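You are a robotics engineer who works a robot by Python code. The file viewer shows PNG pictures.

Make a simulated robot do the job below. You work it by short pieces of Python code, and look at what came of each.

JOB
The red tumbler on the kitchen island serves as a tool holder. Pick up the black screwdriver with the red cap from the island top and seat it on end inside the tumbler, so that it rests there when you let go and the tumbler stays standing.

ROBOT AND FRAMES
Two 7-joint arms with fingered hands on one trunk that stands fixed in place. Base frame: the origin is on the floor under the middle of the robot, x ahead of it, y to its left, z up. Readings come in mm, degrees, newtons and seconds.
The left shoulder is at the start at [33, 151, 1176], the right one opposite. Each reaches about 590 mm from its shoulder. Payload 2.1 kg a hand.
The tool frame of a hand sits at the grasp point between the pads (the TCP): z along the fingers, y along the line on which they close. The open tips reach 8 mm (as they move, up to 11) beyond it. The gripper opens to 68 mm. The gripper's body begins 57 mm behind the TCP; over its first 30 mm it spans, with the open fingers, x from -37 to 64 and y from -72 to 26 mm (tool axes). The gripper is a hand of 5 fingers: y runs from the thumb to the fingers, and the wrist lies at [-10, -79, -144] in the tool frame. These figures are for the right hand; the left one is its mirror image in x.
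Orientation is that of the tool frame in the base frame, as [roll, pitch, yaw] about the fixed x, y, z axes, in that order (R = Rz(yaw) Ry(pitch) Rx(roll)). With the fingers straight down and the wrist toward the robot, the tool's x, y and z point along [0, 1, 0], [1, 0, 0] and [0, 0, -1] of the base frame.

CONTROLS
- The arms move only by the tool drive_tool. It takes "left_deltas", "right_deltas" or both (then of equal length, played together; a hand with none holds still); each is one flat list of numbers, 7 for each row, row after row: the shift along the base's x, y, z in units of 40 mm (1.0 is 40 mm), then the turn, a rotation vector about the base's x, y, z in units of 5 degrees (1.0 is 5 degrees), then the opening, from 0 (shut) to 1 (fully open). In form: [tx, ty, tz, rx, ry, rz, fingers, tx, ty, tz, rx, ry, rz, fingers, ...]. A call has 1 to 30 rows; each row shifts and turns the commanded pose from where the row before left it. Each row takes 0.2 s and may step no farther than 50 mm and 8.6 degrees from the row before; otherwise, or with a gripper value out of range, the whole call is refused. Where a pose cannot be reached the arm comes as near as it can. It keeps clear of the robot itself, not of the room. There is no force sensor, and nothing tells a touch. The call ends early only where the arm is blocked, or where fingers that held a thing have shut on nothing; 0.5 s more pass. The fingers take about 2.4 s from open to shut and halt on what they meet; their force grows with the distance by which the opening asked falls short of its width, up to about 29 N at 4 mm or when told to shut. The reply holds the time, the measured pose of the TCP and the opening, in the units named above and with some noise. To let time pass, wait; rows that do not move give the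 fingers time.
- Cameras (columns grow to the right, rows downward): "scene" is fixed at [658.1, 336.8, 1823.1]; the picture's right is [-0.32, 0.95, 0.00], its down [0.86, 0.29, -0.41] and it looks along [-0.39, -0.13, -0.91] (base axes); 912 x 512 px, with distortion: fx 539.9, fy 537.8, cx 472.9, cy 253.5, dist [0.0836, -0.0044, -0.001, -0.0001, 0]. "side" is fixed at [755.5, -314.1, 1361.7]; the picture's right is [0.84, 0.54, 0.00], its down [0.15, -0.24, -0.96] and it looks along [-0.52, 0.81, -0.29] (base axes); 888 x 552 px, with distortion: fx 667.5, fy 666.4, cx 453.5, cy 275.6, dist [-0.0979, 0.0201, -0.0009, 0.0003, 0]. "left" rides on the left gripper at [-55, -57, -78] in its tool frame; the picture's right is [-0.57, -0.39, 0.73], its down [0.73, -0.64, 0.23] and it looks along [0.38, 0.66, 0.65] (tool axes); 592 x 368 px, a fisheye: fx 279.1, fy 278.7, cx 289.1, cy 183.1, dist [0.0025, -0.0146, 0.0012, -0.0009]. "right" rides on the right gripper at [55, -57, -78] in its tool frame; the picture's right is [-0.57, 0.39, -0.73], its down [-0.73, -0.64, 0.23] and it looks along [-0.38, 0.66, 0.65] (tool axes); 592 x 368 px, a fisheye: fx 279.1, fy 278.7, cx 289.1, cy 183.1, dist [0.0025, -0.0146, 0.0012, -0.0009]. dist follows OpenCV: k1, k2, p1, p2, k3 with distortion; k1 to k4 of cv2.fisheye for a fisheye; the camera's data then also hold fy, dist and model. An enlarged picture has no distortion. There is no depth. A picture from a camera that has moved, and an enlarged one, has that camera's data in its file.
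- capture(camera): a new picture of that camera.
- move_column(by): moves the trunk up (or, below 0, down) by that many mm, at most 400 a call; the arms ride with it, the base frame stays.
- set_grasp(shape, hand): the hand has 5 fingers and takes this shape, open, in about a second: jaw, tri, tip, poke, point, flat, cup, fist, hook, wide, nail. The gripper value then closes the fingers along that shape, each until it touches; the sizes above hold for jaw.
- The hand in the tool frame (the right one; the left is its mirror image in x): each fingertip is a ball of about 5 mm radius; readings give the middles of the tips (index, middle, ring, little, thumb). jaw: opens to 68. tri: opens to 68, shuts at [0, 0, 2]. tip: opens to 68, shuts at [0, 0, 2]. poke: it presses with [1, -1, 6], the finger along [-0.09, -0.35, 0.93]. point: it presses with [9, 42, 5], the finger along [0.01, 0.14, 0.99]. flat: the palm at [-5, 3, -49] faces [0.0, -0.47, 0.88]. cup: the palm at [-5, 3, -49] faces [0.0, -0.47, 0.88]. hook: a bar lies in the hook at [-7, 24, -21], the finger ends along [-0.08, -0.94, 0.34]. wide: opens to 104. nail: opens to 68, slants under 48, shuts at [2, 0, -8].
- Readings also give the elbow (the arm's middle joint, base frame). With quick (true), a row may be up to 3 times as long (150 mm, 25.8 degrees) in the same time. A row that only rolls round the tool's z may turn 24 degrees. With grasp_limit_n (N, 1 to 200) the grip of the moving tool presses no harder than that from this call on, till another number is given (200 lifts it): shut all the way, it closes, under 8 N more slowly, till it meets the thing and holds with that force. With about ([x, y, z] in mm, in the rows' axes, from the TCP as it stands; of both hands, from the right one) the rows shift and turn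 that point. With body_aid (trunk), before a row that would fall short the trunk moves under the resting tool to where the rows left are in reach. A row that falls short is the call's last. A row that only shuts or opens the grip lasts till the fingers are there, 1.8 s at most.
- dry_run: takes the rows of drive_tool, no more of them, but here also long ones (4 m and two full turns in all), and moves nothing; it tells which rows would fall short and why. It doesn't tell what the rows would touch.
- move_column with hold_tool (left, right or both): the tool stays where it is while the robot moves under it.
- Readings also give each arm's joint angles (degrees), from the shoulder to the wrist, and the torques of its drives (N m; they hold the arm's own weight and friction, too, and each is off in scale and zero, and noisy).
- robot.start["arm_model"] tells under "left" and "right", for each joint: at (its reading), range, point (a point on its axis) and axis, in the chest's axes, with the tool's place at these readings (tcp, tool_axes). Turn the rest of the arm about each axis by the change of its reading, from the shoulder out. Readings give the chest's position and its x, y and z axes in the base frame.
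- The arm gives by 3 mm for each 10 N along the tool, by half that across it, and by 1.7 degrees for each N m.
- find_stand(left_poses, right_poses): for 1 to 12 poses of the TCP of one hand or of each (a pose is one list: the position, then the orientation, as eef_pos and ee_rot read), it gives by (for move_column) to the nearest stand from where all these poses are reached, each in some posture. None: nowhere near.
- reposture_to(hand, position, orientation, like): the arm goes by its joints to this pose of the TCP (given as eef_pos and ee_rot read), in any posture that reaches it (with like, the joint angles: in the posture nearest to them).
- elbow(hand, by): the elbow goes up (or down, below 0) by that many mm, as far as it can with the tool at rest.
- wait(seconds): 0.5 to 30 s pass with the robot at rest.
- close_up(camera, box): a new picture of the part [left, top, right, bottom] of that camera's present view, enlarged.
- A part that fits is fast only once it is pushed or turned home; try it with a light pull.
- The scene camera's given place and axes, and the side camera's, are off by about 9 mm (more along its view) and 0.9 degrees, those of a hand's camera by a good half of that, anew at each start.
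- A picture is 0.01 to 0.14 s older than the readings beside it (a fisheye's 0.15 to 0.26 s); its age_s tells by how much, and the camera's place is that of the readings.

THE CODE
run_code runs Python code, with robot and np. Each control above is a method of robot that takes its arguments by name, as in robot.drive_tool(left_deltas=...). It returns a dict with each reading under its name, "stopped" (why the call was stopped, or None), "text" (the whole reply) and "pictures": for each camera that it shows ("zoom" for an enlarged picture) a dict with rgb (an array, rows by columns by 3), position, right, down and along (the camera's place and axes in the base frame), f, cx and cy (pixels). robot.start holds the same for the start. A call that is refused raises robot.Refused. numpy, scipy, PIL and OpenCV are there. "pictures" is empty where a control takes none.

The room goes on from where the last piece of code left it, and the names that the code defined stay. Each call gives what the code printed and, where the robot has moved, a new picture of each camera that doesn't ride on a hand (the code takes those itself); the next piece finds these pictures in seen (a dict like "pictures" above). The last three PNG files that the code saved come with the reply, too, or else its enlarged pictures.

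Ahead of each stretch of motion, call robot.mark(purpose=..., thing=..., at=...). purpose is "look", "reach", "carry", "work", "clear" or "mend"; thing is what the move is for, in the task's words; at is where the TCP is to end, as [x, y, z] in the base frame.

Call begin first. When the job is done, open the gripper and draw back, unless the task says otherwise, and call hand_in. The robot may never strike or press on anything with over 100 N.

Request:
begin()

```text
The code runs in /workdir/runs/start0.
clock: 0.0
left_eef_pos: [250.5, 352.7, 1291.6]
left_ee_rot: [180.0, 0.1, 90.0]
left_gripper_width: 67.6
left_shape: jaw
left_fingertips: [[-4.1, 37.9, 1.6], [6.5, 39.3, 3.6], [18.0, 38.8, 0.3], [27.4, 36.7, -11.6], [-0.5, -40.3, 1.0]]
left_joint angles: [20.1, 121.2, 19.5, 77.2, 119.0, -92.7, -1.1]
left_joint torques: [1.22, 5.31, 2.31, -1.25, 0.05, 0.13, 0.06]
left_elbow: [23.5, 332.5, 1297.2]
right_eef_pos: [297.6, 47.5, 1253.0]
right_ee_rot: [-179.9, 0.0, 90.0]
right_gripper_width: 67.9
right_shape: jaw
right_fingertips: [[3.8, 38.4, 1.5], [-6.5, 38.5, 2.9], [-18.1, 38.7, 0.6], [-28.0, 36.8, -12.5], [0.5, -40.1, 0.5]]
right_joint angles: [134.6, 7.3, -77.9, 86.4, -86.5, 102.9, -100.0]
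right_joint torques: [3.99, 0.97, 1.85, -1.17, -0.21, -0.01, -0.01]
right_elbow: [191.8, -154.5, 1325.7]
trunk travel left (down, up): [-416.0, 488.0]
chest position: [15.4, 3.3, 1177.3]
chest axes: [[0.9982, -0.0001, -0.0603], [0.0, 1.0, -0.0021], [0.0603, 0.0021, 0.9982]]
at 0 s; pictures: scene, side
```

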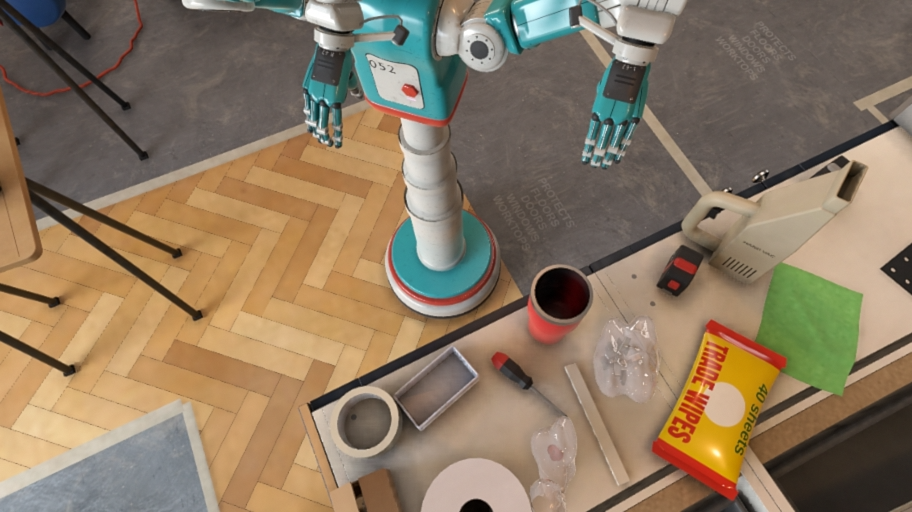

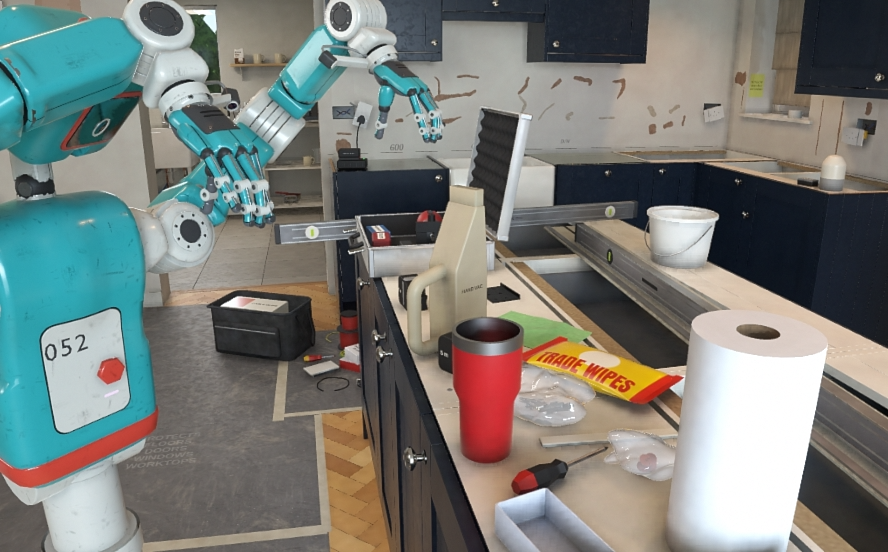

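```python
import json
from PIL import Image
print({k:v for k,v in robot.start.items() if k not in('pictures','text')})
for c,p in robot.start['pictures'].items():
    print(c,{k:v for k,v in p.items() if k!='rgb'})
z1=robot.close_up(camera='scene',box=[470,330,600,440]); z2=robot.close_up(camera='side',box=[490,420,640,510])
for z in (z1,z2):
    print({k:v for k,v in z['pictures']['zoom'].items() if k!='rgb'}, z['pictures']['zoom']['rgb'].shape)
Image.fromarray(z1['pictures']['zoom']['rgb']).save('z1.png');Image.fromarray(z2['pictures']['zoom']['rgb']).save('z2.png')
```

```text
{'stopped': None, 'clock': 0.0, 'left_eef_pos': [250.5, 352.7, 1291.6], 'left_ee_rot': [180.0, 0.1, 90.0], 'left_gripper_width': 67.6, 'left_shape': 'jaw', 'left_fingertips': [[-4.1, 37.9, 1.6], [6.5, 39.3, 3.6], [18.0, 38.8, 0.3], [27.4, 36.7, -11.6], [-0.5, -40.3, 1.0]], 'left_joint angles': [20.1, 121.2, 19.5, 77.2, 119.0, -92.7, -1.1], 'left_joint torques': [1.22, 5.31, 2.31, -1.25, 0.05, 0.13, 0.06], 'left_elbow': [23.5, 332.5, 1297.2], 'right_eef_pos': [297.6, 47.5, 1253.0], 'right_ee_rot': [-179.9, 0.0, 90.0], 'right_gripper_width': 67.9, 'right_shape': 'jaw', 'right_fingertips': [[3.8, 38.4, 1.5], [-6.5, 38.5, 2.9], [-18.1, 38.7, 0.6], [-28.0, 36.8, -12.5], [0.5, -40.1, 0.5]], 'right_joint angles': [134.6, 7.3, -77.9, 86.4, -86.5, 102.9, -100.0], 'right_joint torques': [3.99, 0.97, 1.85, -1.17, -0.21, -0.01, -0.01], 'right_elbow': [191.8, -154.5, 1325.7], 'trunk travel left (down, up)': [-416.0, 488.0], 'chest position': [15.4, 3.3, 1177.3], 'chest axes': [[0.9982, -0.0001, -0.0603], [0.0, 1.0, -0.0021], [0.0603, 0.0021, 0.9982]], 'arm_model': {'left': {'at': [20.06, 121.18, 19.49, 77.22, 119.05, -92.74, -1.11], 'range': [[-66.0, 170.0], [-23.0, 147.0], [-147.0, 147.0], [2.0, 144.0], [-164.0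, 164.0], [-115.0, 115.0], [-172.0, 172.0]], 'point': [[16.5, 89.2, 0.3], [16.5, 148.4, 0.4], [4.7, 204.4, 32.4], [-2.7, 330.6, 121.9], [35.3, 354.0, 175.0], [135.0, 356.6, 269.1], [170.8, 356.8, 227.3]], 'axis': [[0.0001, -1.0, -0.0021], [0.9383, -0.0006, 0.3457], [0.1791, -0.8545, -0.4876], [0.5919, 0.4894, -0.6404], [-0.7268, -0.0194, -0.6866], [0.0172, -0.9998, 0.01], [-0.6512, -0.0036, 0.7589]], 'slides': [False, False, False, False, False, False, False], 'tcp': [223.2, 347.3, 130.5], 'tool_axes': [[-0.0025, 1.0, 0.0026], [0.998, 0.0023, 0.0633], [0.0633, 0.0028, -0.998]]}, 'right': {'at': [134.6, 7.31, -77.9, 86.44, -86.55, 102.85, -100.02], 'range': [[-66.0, 170.0], [-23.0, 147.0], [-147.0, 147.0], [2.0, 144.0], [-164.0, 164.0], [-115.0, 115.0], [-172.0, 172.0]], 'point': [[16.5, -94.1, -0.1], [16.5, -153.3, -0.2], [62.7, -161.7, 45.5], [168.8, -156.8, 158.3], [185.7, -99.7, 193.8], [183.6, 31.8, 232.3], [219.4, 31.9, 190.6]], 'axis': [[0.0001, -1.0, -0.0021], [0.7042, 0.0016, -0.71], [0.7042, -0.1286, 0.6982], [-0.7075, -0.2095, 0.675], [-0.0156, 0.9595, 0.2814], [-0.7479, 0.1756, -0.6402], [0.6505, 0.0015, -0.7595]], 'slides': [False, False, False, False, False, False, False], 'tcp': [271.6, 42.0, 93.8], 'tool_axes': [[0.0003, 1.0, 0.0022], [0.9981, -0.0004, 0.0624], [0.0624, 0.0022, -0.998]]}}}
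scene {'position': array([ 658.1,  336.8, 1823.1]), 'right': array([-0.317 ,  0.9484,  0.    ]), 'down': array([ 0.8633,  0.2886, -0.414 ]), 'along': array([-0.3926, -0.1312, -0.9103]), 'f': 539.9, 'cx': 472.9, 'cy': 253.5, 'fy': 537.8, 'dist': array([ 0.0836, -0.0044, -0.001 , -0.0001,  0.    ]), 'model': 'radial', 'age_s': 0.11}
right {'position': array([ 239.6,  101.4, 1332.1]), 'right': array([ 0.3873, -0.5659,  0.7278]), 'down': array([-0.6411, -0.7326, -0.2285]), 'along': array([ 0.6626, -0.3781, -0.6466]), 'f': 279.1, 'cx': 289.1, 'cy': 183.1, 'fy': 278.7, 'dist': array([ 0.0025, -0.0146,  0.0012, -0.0009]), 'model': 'fisheye', 'age_s': 0.213}
left {'position': array([ 195. ,  297.7, 1369.6]), 'right': array([-0.3852, -0.5674, -0.7278]), 'down': array([-0.6414,  0.7316, -0.231 ]), 'along': array([ 0.6636,  0.3778, -0.6457]), 'f': 279.1, 'cx': 289.1, 'cy': 183.1, 'fy': 278.7, 'dist': array([ 0.0025, -0.0146,  0.0012, -0.0009]), 'model': 'fisheye', 'age_s': 0.239}
side {'position': array([ 755.5, -314.1, 1361.7]), 'right': array([0.8429, 0.538 , 0.    ]), 'down': array([ 0.1544, -0.2419, -0.9579]), 'along': array([-0.5154,  0.8075, -0.287 ]), 'f': 667.5, 'cx': 453.5, 'cy': 275.6, 'fy': 666.4, 'dist': array([-0.0979,  0.0201, -0.0009,  0.0003,  0.    ]), 'model': 'radial', 'age_s': 0.114}
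{'position': array([ 658.1,  336.8, 1823.1]), 'right': array([-0.317 ,  0.9484,  0.    ]), 'down': array([ 0.8633,  0.2886, -0.414 ]), 'along': array([-0.3926, -0.1312, -0.9103]), 'f': 2540.8, 'cx': 165.4, 'cy': -359.5, 'age_s': 0.11} (514, 912, 3)
{'position': array([ 755.5, -314.1, 1361.7]), 'right': array([0.8429, 0.538 , 0.    ]), 'down': array([ 0.1544, -0.2419, -0.9579]), 'along': array([-0.5154,  0.8075, -0.287 ]), 'f': 3856.9, 'cx': -211.9, 'cy': -838.3, 'age_s': 0.114} (549, 888, 3)
at 0 s; pictures: z1.png, z2.png
```

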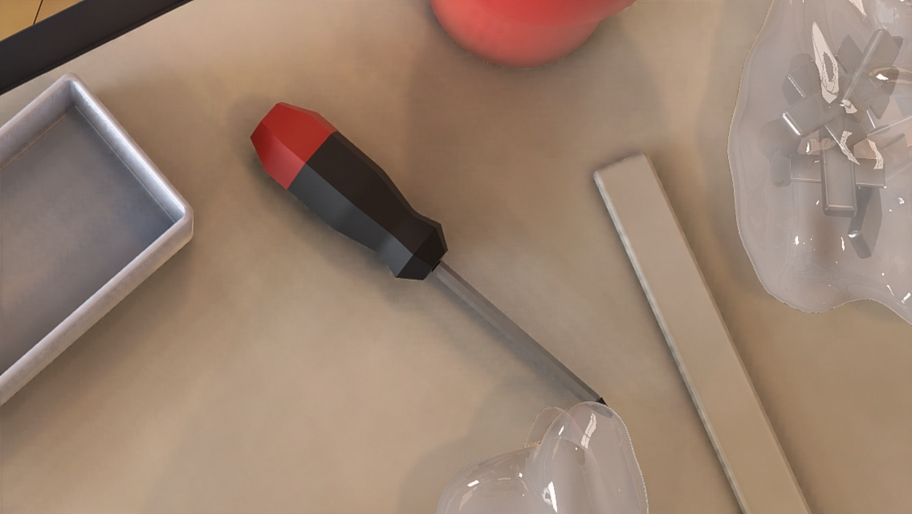

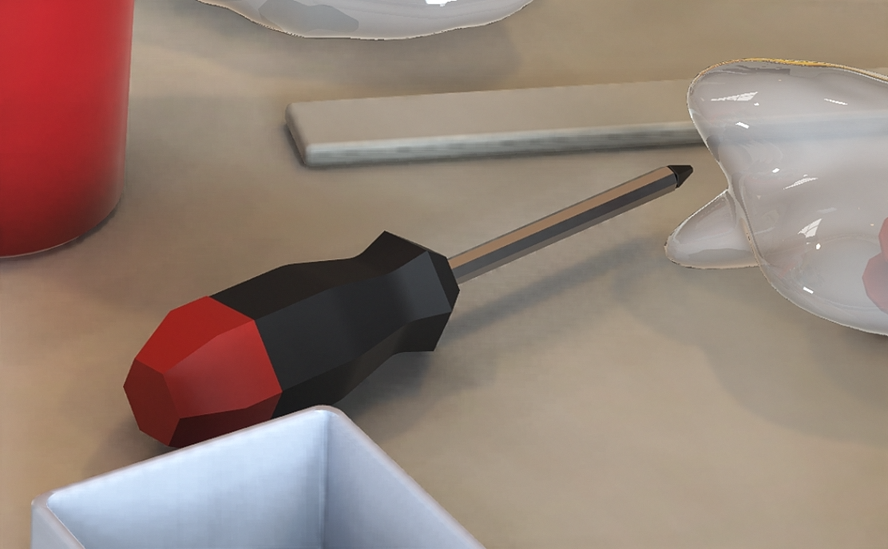

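```python
import cv2
def ray(p,uv):
    uv=np.array(uv,float)
    K=np.array([[p['f'],0,p['cx']],[0,p.get('fy',p['f']),p['cy']],[0,0,1]])
    if 'dist' in p and p.get('model')=='fisheye':
        n=cv2.fisheye.undistortPoints(uv.reshape(1,1,2),K,np.array(p['dist'],float)).ravel()
    elif 'dist' in p:
        n=cv2.undistortPoints(uv.reshape(1,1,2),K,np.array(p['dist'],float)).ravel()
    else: n=np.array([(uv[0]-K[0,2])/K[0,0],(uv[1]-K[1,2])/K[1,1]])
    d=n[0]*np.array(p['right'])+n[1]*np.array(p['down'])+np.array(p['along'])
    return np.array(p['position'],float),d/np.linalg.norm(d)
def proj(p,X):
    X=np.atleast_2d(X).astype(float)
    R=np.array([p['right'],p['down'],p['along']],float)
    c=(X-np.array(p['position']))@R.T
    K=np.array([[p['f'],0,p['cx']],[0,p.get('fy',p['f']),p['cy']],[0,0,1]])
    if 'dist' in p and p.get('model')=='fisheye':
        return cv2.fisheye.projectPoints(c.reshape(-1,1,3),np.zeros(3),np.zeros(3),K,np.array(p['dist'],float))[0].reshape(-1,2)
    return cv2.projectPoints(c,np.zeros(3),np.zeros(3),K,np.array(p.get('dist',np.zeros(5)),float))[0].reshape(-1,2)
def tri(*obs):
    A=np.zeros((3,3));b=np.zeros(3);rs=[ray(p,uv) for p,uv in obs]
    for o,d in rs:
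        M=np.eye(3)-np.outer(d,d);A+=M;b+=M@o
    X=np.linalg.solve(A,b)
    return X.round(1),[round(float(np.linalg.norm(np.cross(X-o,d))),1) for o,d in rs]
def onz(p,uv,z):
    o,d=ray(p,uv);return (o+d*(z-o[2])/d[2]).round(1)
Z1=z1['pictures']['zoom'];Z2=z2['pictures']['zoom']
print('tip',tri((Z1,(607,405)),(Z2,(692,169))))
print('shaft base',tri((Z1,(438,266)),(Z2,(451,271))))
print('cap end',tri((Z1,(263,121)),(Z2,(150,402))))
print('strip corners',tri((Z1,(595,173)),(Z2,(306,146))),tri((Z1,(645,154)),(Z2,(288,104))))
z3=robot.close_up(camera='scene',box=[505,250,620,355]); z4=robot.close_up(camera='side',box=[420,300,560,475])
Z3=z3['pictures']['zoom'];Z4=z4['pictures']['zoom']
Image.fromarray(Z3['rgb']).save('z3.png');Image.fromarray(Z4['rgb']).save('z4.png')
cl=robot.capture(camera='left')['pictures']['left'];cr=robot.capture(camera='right')['pictures']['right']
Image.fromarray(np.vstack([cl['rgb'],cr['rgb']])).resize((888,1104)).save('h.png')
```

```text
tip (array([500.6, 447.5, 891.9]), [11.7, 11.7])
shaft base (array([472.4, 377.6, 893.4]), [11.0, 11.0])
cap end (array([440.1, 301.7, 892.3]), [9.5, 9.5])
strip corners (array([417.8, 423.8, 882.8]), [9.9, 9.9]) (array([405.2, 439.8, 882.2]), [10.2, 10.2])
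at 0 s; pictures: z3.png, z4.png, h.png
```

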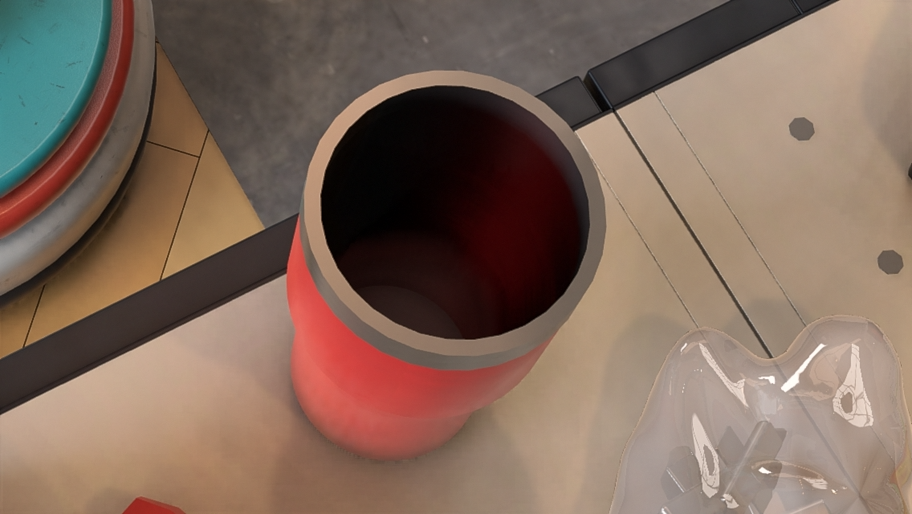

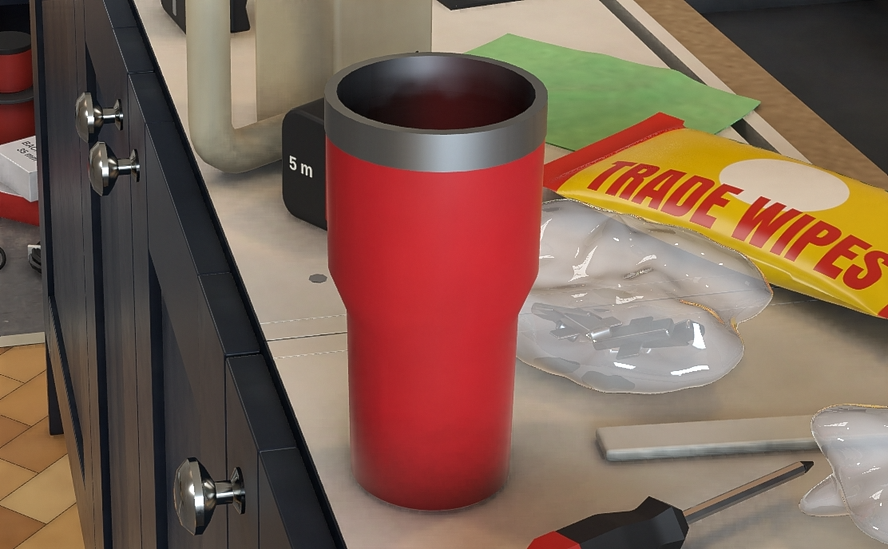

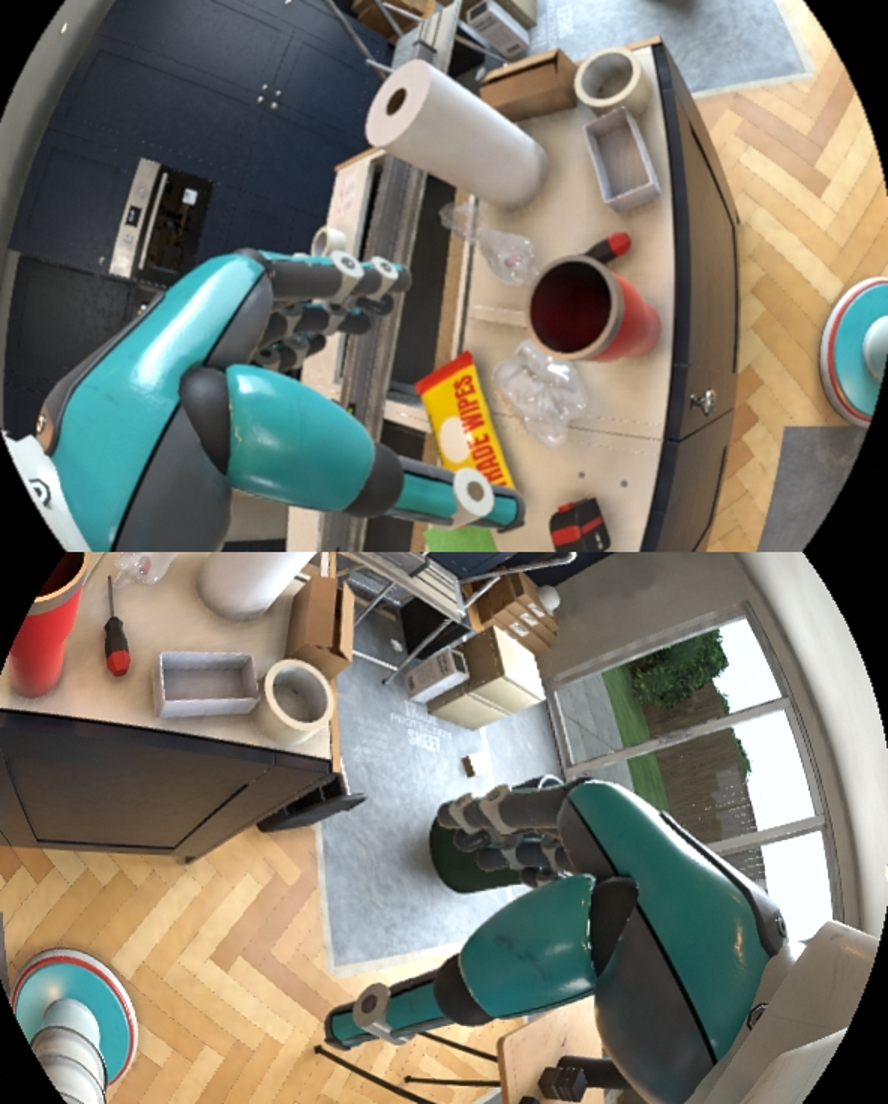

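```python
from scipy.spatial.transform import Rotation as Rot
from PIL import ImageDraw
S=robot.start
def Rm(rpy): return Rot.from_euler('xyz',rpy,degrees=True).as_matrix()
def tips(S,h): return np.array(S[h+'_eef_pos'])+np.array(S[h+'_fingertips'])@Rm(S[h+'_ee_rot']).T
def cu(cam,box): return robot.close_up(camera=cam,box=box)['pictures']['zoom']
def draw(p,pts,r=4,col=(255,0,255)):
    im=Image.fromarray(p['rgb']);d=ImageDraw.Draw(im)
    for i,(u,v) in enumerate(proj(p,pts)):
        d.ellipse([u-r,v-r,u+r,v+r],outline=col,width=2);d.text((u+r+1,v),str(i),fill=(255,255,0))
    return im
FL1=cu('scene',[570,115,660,175]);FR1=cu('scene',[285,95,375,155])
FL2=cu('side',[360,95,460,155]);FR2=cu('side',[190,175,290,235])
a=draw(FL1,tips(S,'left'));b=draw(FR1,tips(S,'right'))
Image.fromarray(np.vstack([np.array(a),np.array(b)])).save('a.png')
a=draw(FL2,tips(S,'left'));b=draw(FR2,tips(S,'right'))
Image.fromarray(np.vstack([np.array(a),np.array(b)])).save('b.png')
HL=cu('left',[330,120,460,260]);HR=cu('right',[0,0,190,120])
print({k:v for k,v in HL.items() if k!='rgb'},HL['rgb'].shape);print({k:v for k,v in HR.items() if k!='rgb'})
Image.fromarray(np.vstack([HL['rgb'],HR['rgb']])).resize((1184,1472),Image.LANCZOS).save('c.png')
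```

```text
{'position': array([ 195. ,  297.7, 1369.6]), 'right': array([-0.3852, -0.5674, -0.7278]), 'down': array([-0.6414,  0.7316, -0.231 ]), 'along': array([ 0.6636,  0.3778, -0.6457]), 'f': 998.2, 'cx': -140.4, 'cy': 265.0, 'age_s': 0.239} (592, 592, 3)
{'position': array([ 239.6,  101.4, 1332.1]), 'right': array([ 0.3873, -0.5659,  0.7278]), 'down': array([-0.6411, -0.7326, -0.2285]), 'along': array([ 0.6626, -0.3781, -0.6466]), 'f': 311.0, 'cx': 666.8, 'cy': 666.8, 'age_s': 0.213}
at 0 s; pictures: a.png, b.png, c.png
```

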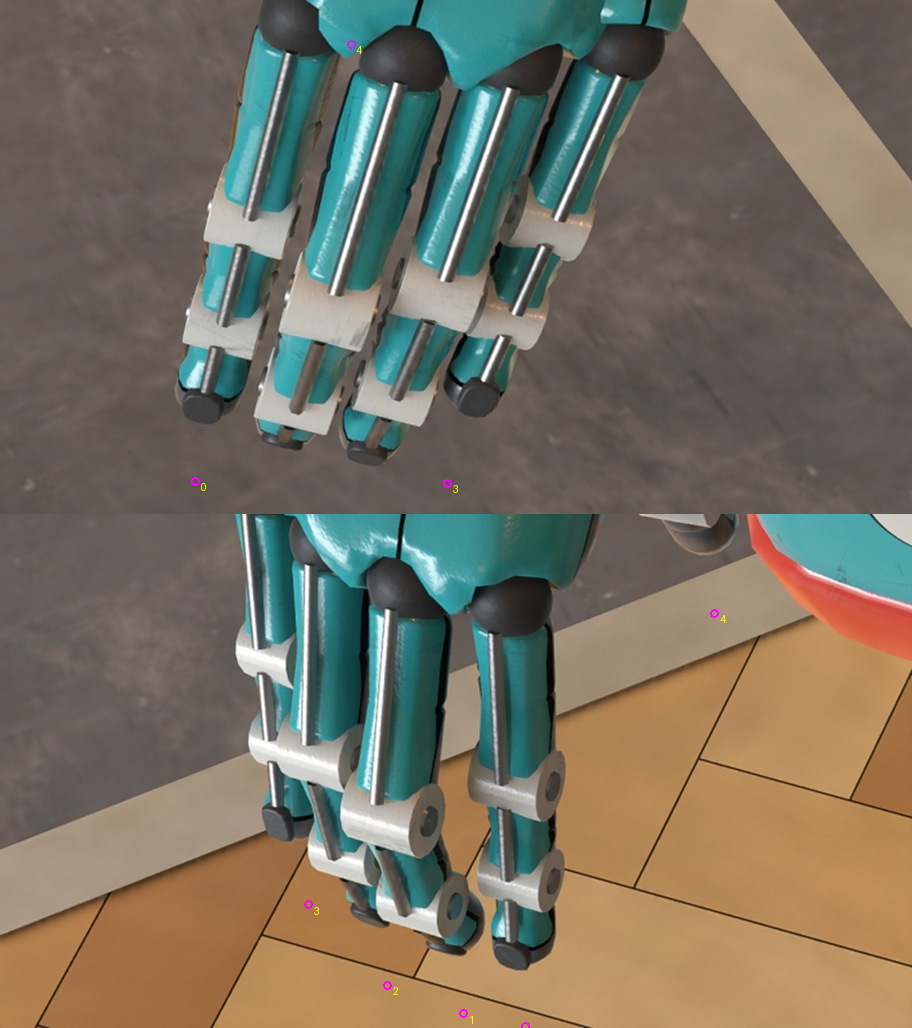

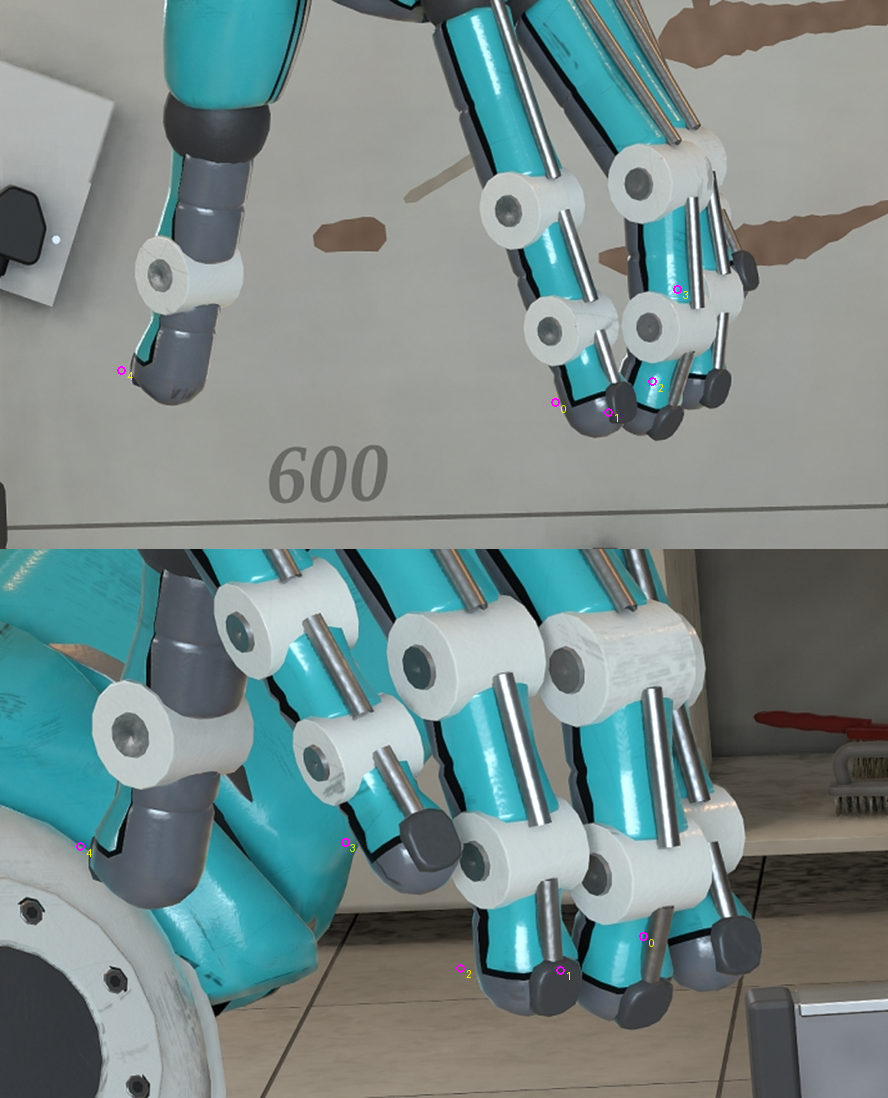

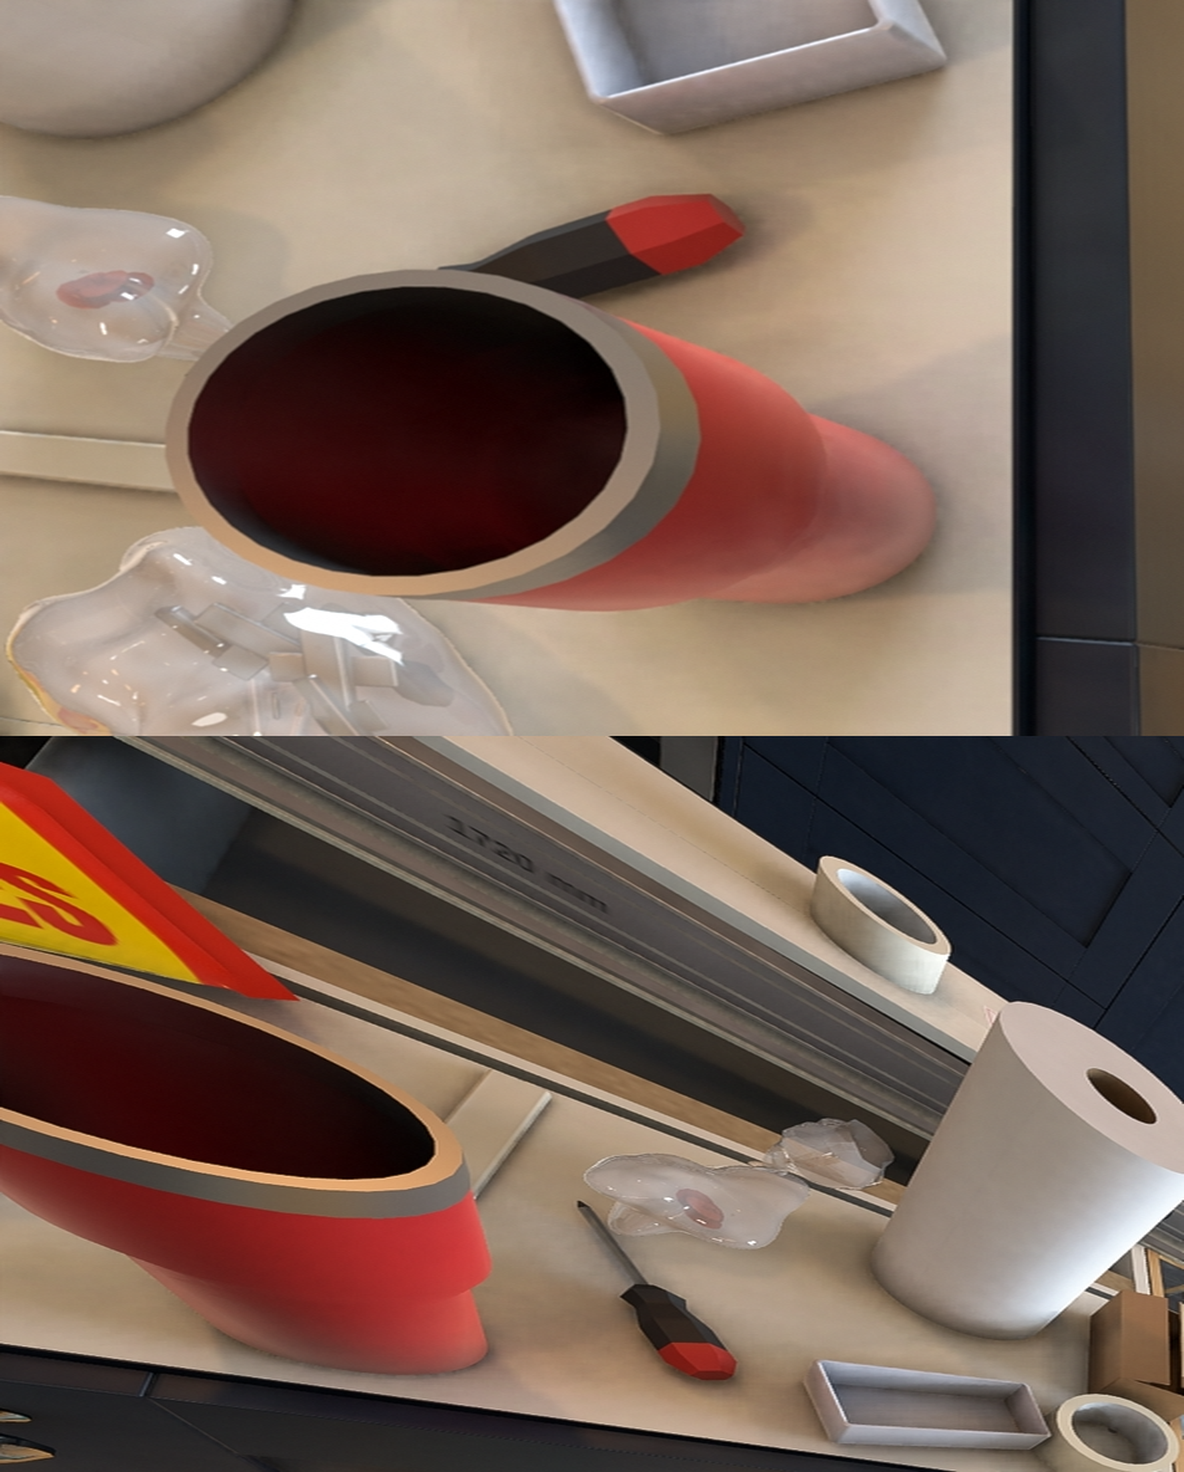

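```python
B1=cu('scene',[385,340,495,440]);B2=cu('side',[485,475,625,552]);B3=cu('left',[375,60,455,150]);B4=cu('right',[50,5,180,120])
def sv(p,n,s=1):
    im=Image.fromarray(p['rgb']) if isinstance(p,dict) else p
    im.resize((int(im.width*s),int(im.height*s)),Image.LANCZOS).save(n)
print([b['rgb'].shape for b in (B1,B2,B3,B4)])
sv(Image.fromarray(np.vstack([B1['rgb'][:,:888],B2['rgb']])),'a.png');sv(B3,'b.png',2);sv(B4,'c.png',2)
```

```text
[(514, 912, 3), (549, 888, 3), (592, 592, 3), (592, 592, 3)]
at 0 s; pictures: a.png, b.png, c.png
```

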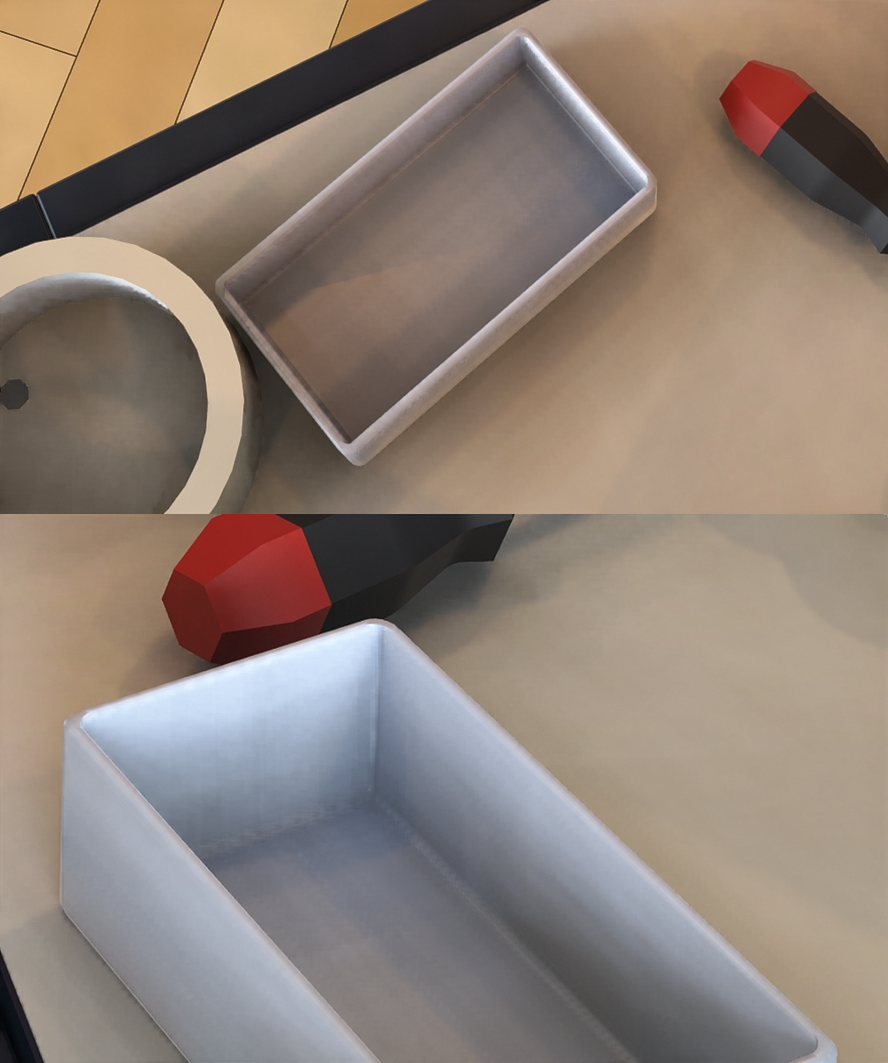

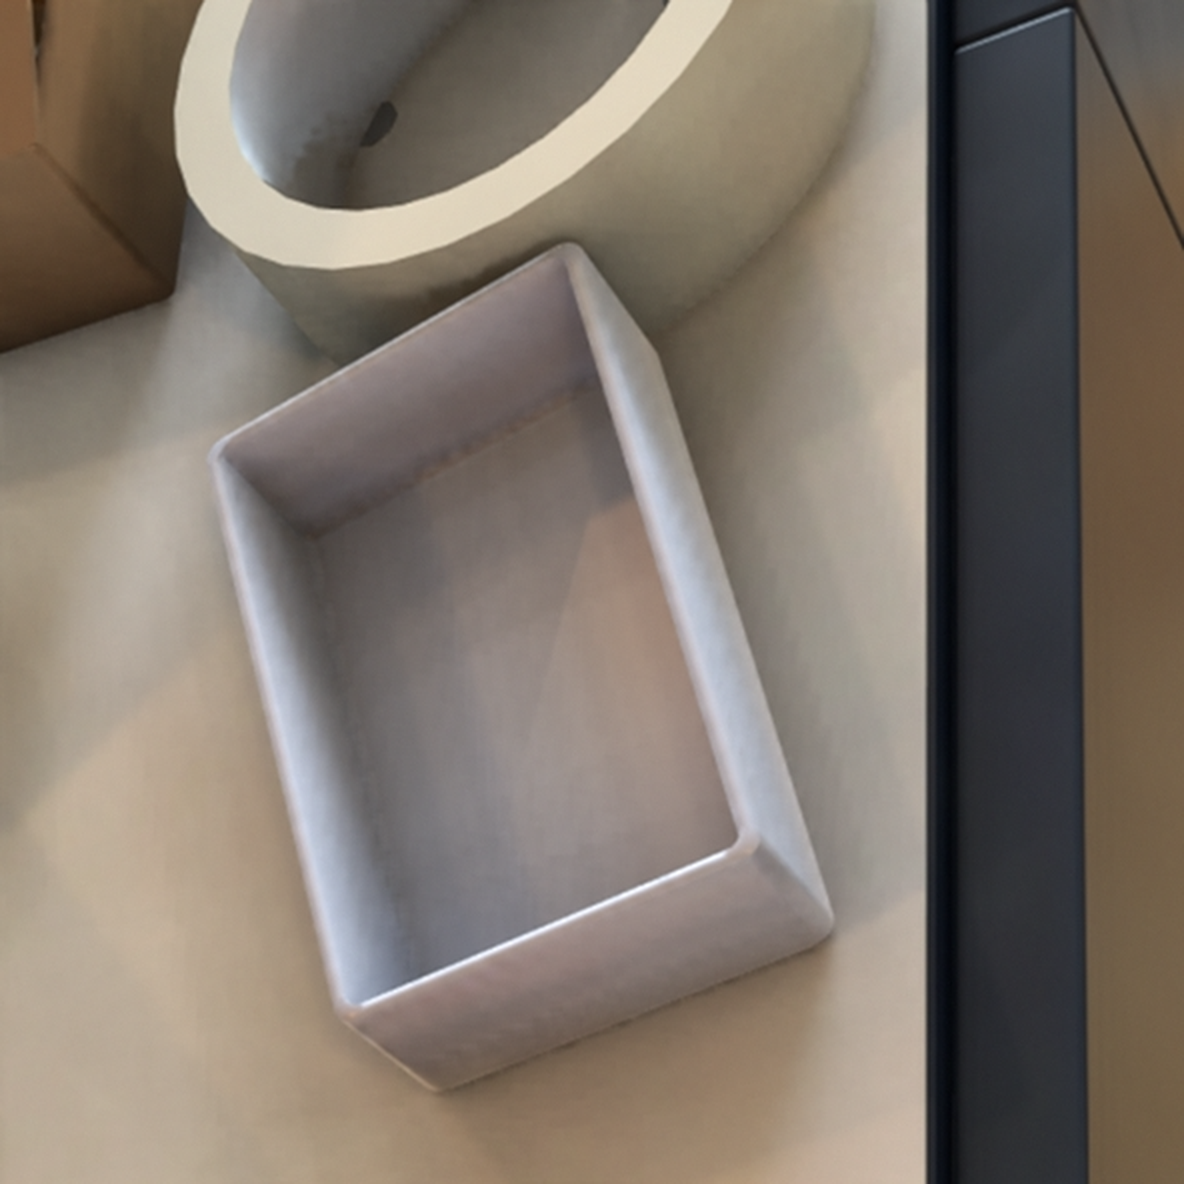

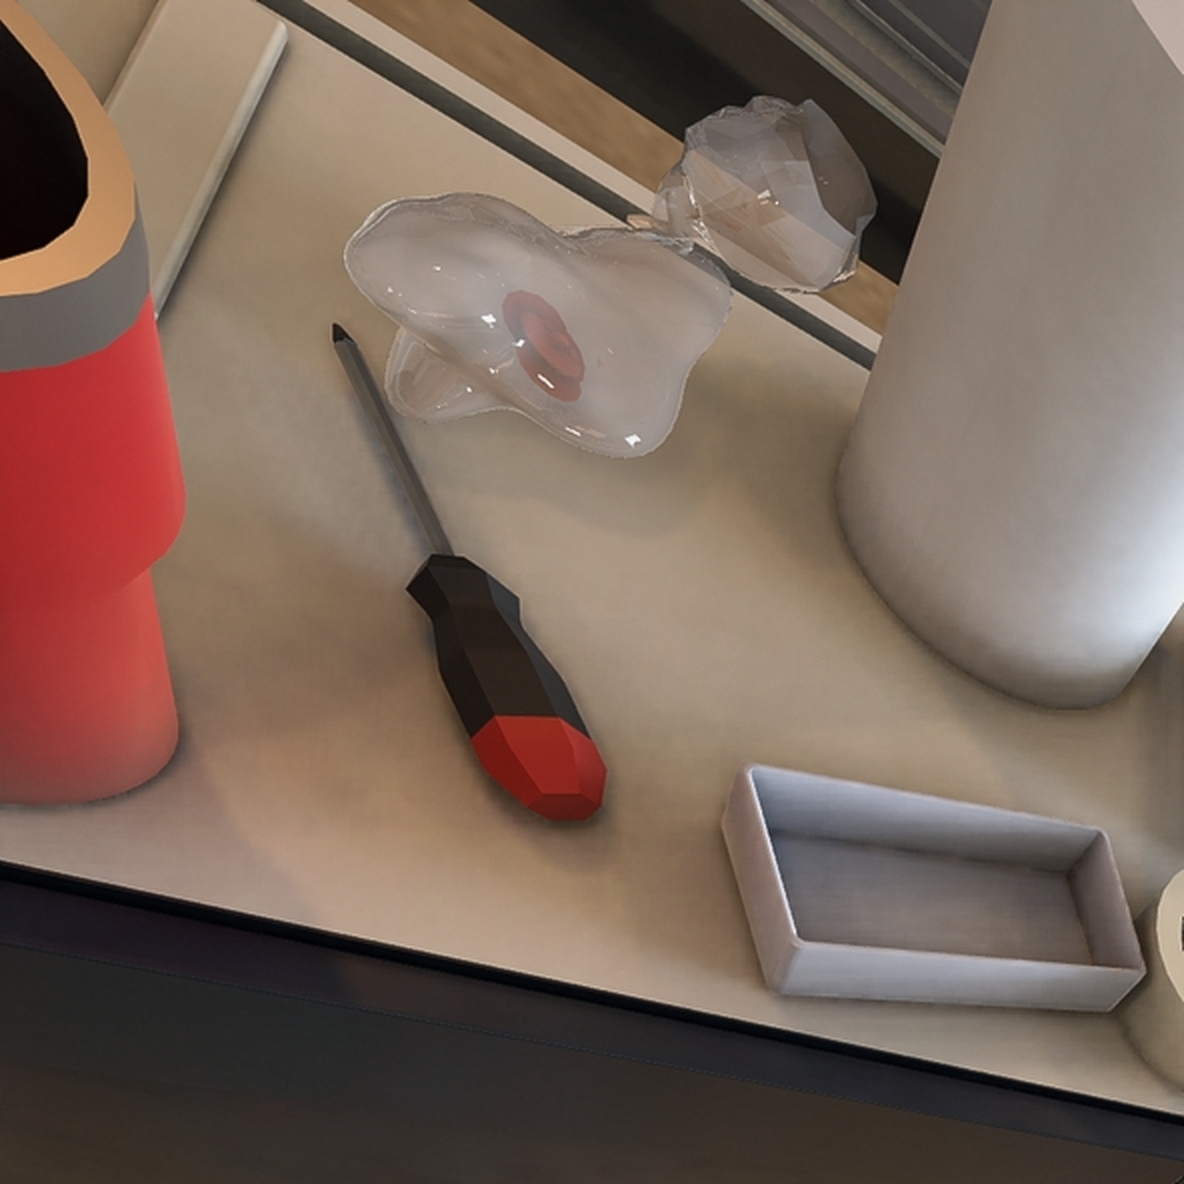

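```python
T1=cu('left',[220,160,300,240]);T2=cu('left',[295,298,365,368])
T3=cu('right',[280,145,360,225]);T4=cu('right',[200,275,270,345])
a=np.hstack([np.array(draw(T1,tips(S,'left'))),np.array(draw(T2,tips(S,'left')))])
b=np.hstack([np.array(draw(T3,tips(S,'right'))),np.array(draw(T4,tips(S,'right')))])
Image.fromarray(np.vstack([a,b])).save('a.png')
P1=cu('left',[235,30,375,150]);sv(P1,'b.png',1.5)
P2=cu('scene',[400,430,580,512]);sv(P2,'c.png')
```

```text
at 0 s; pictures: a.png, b.png, c.png
```

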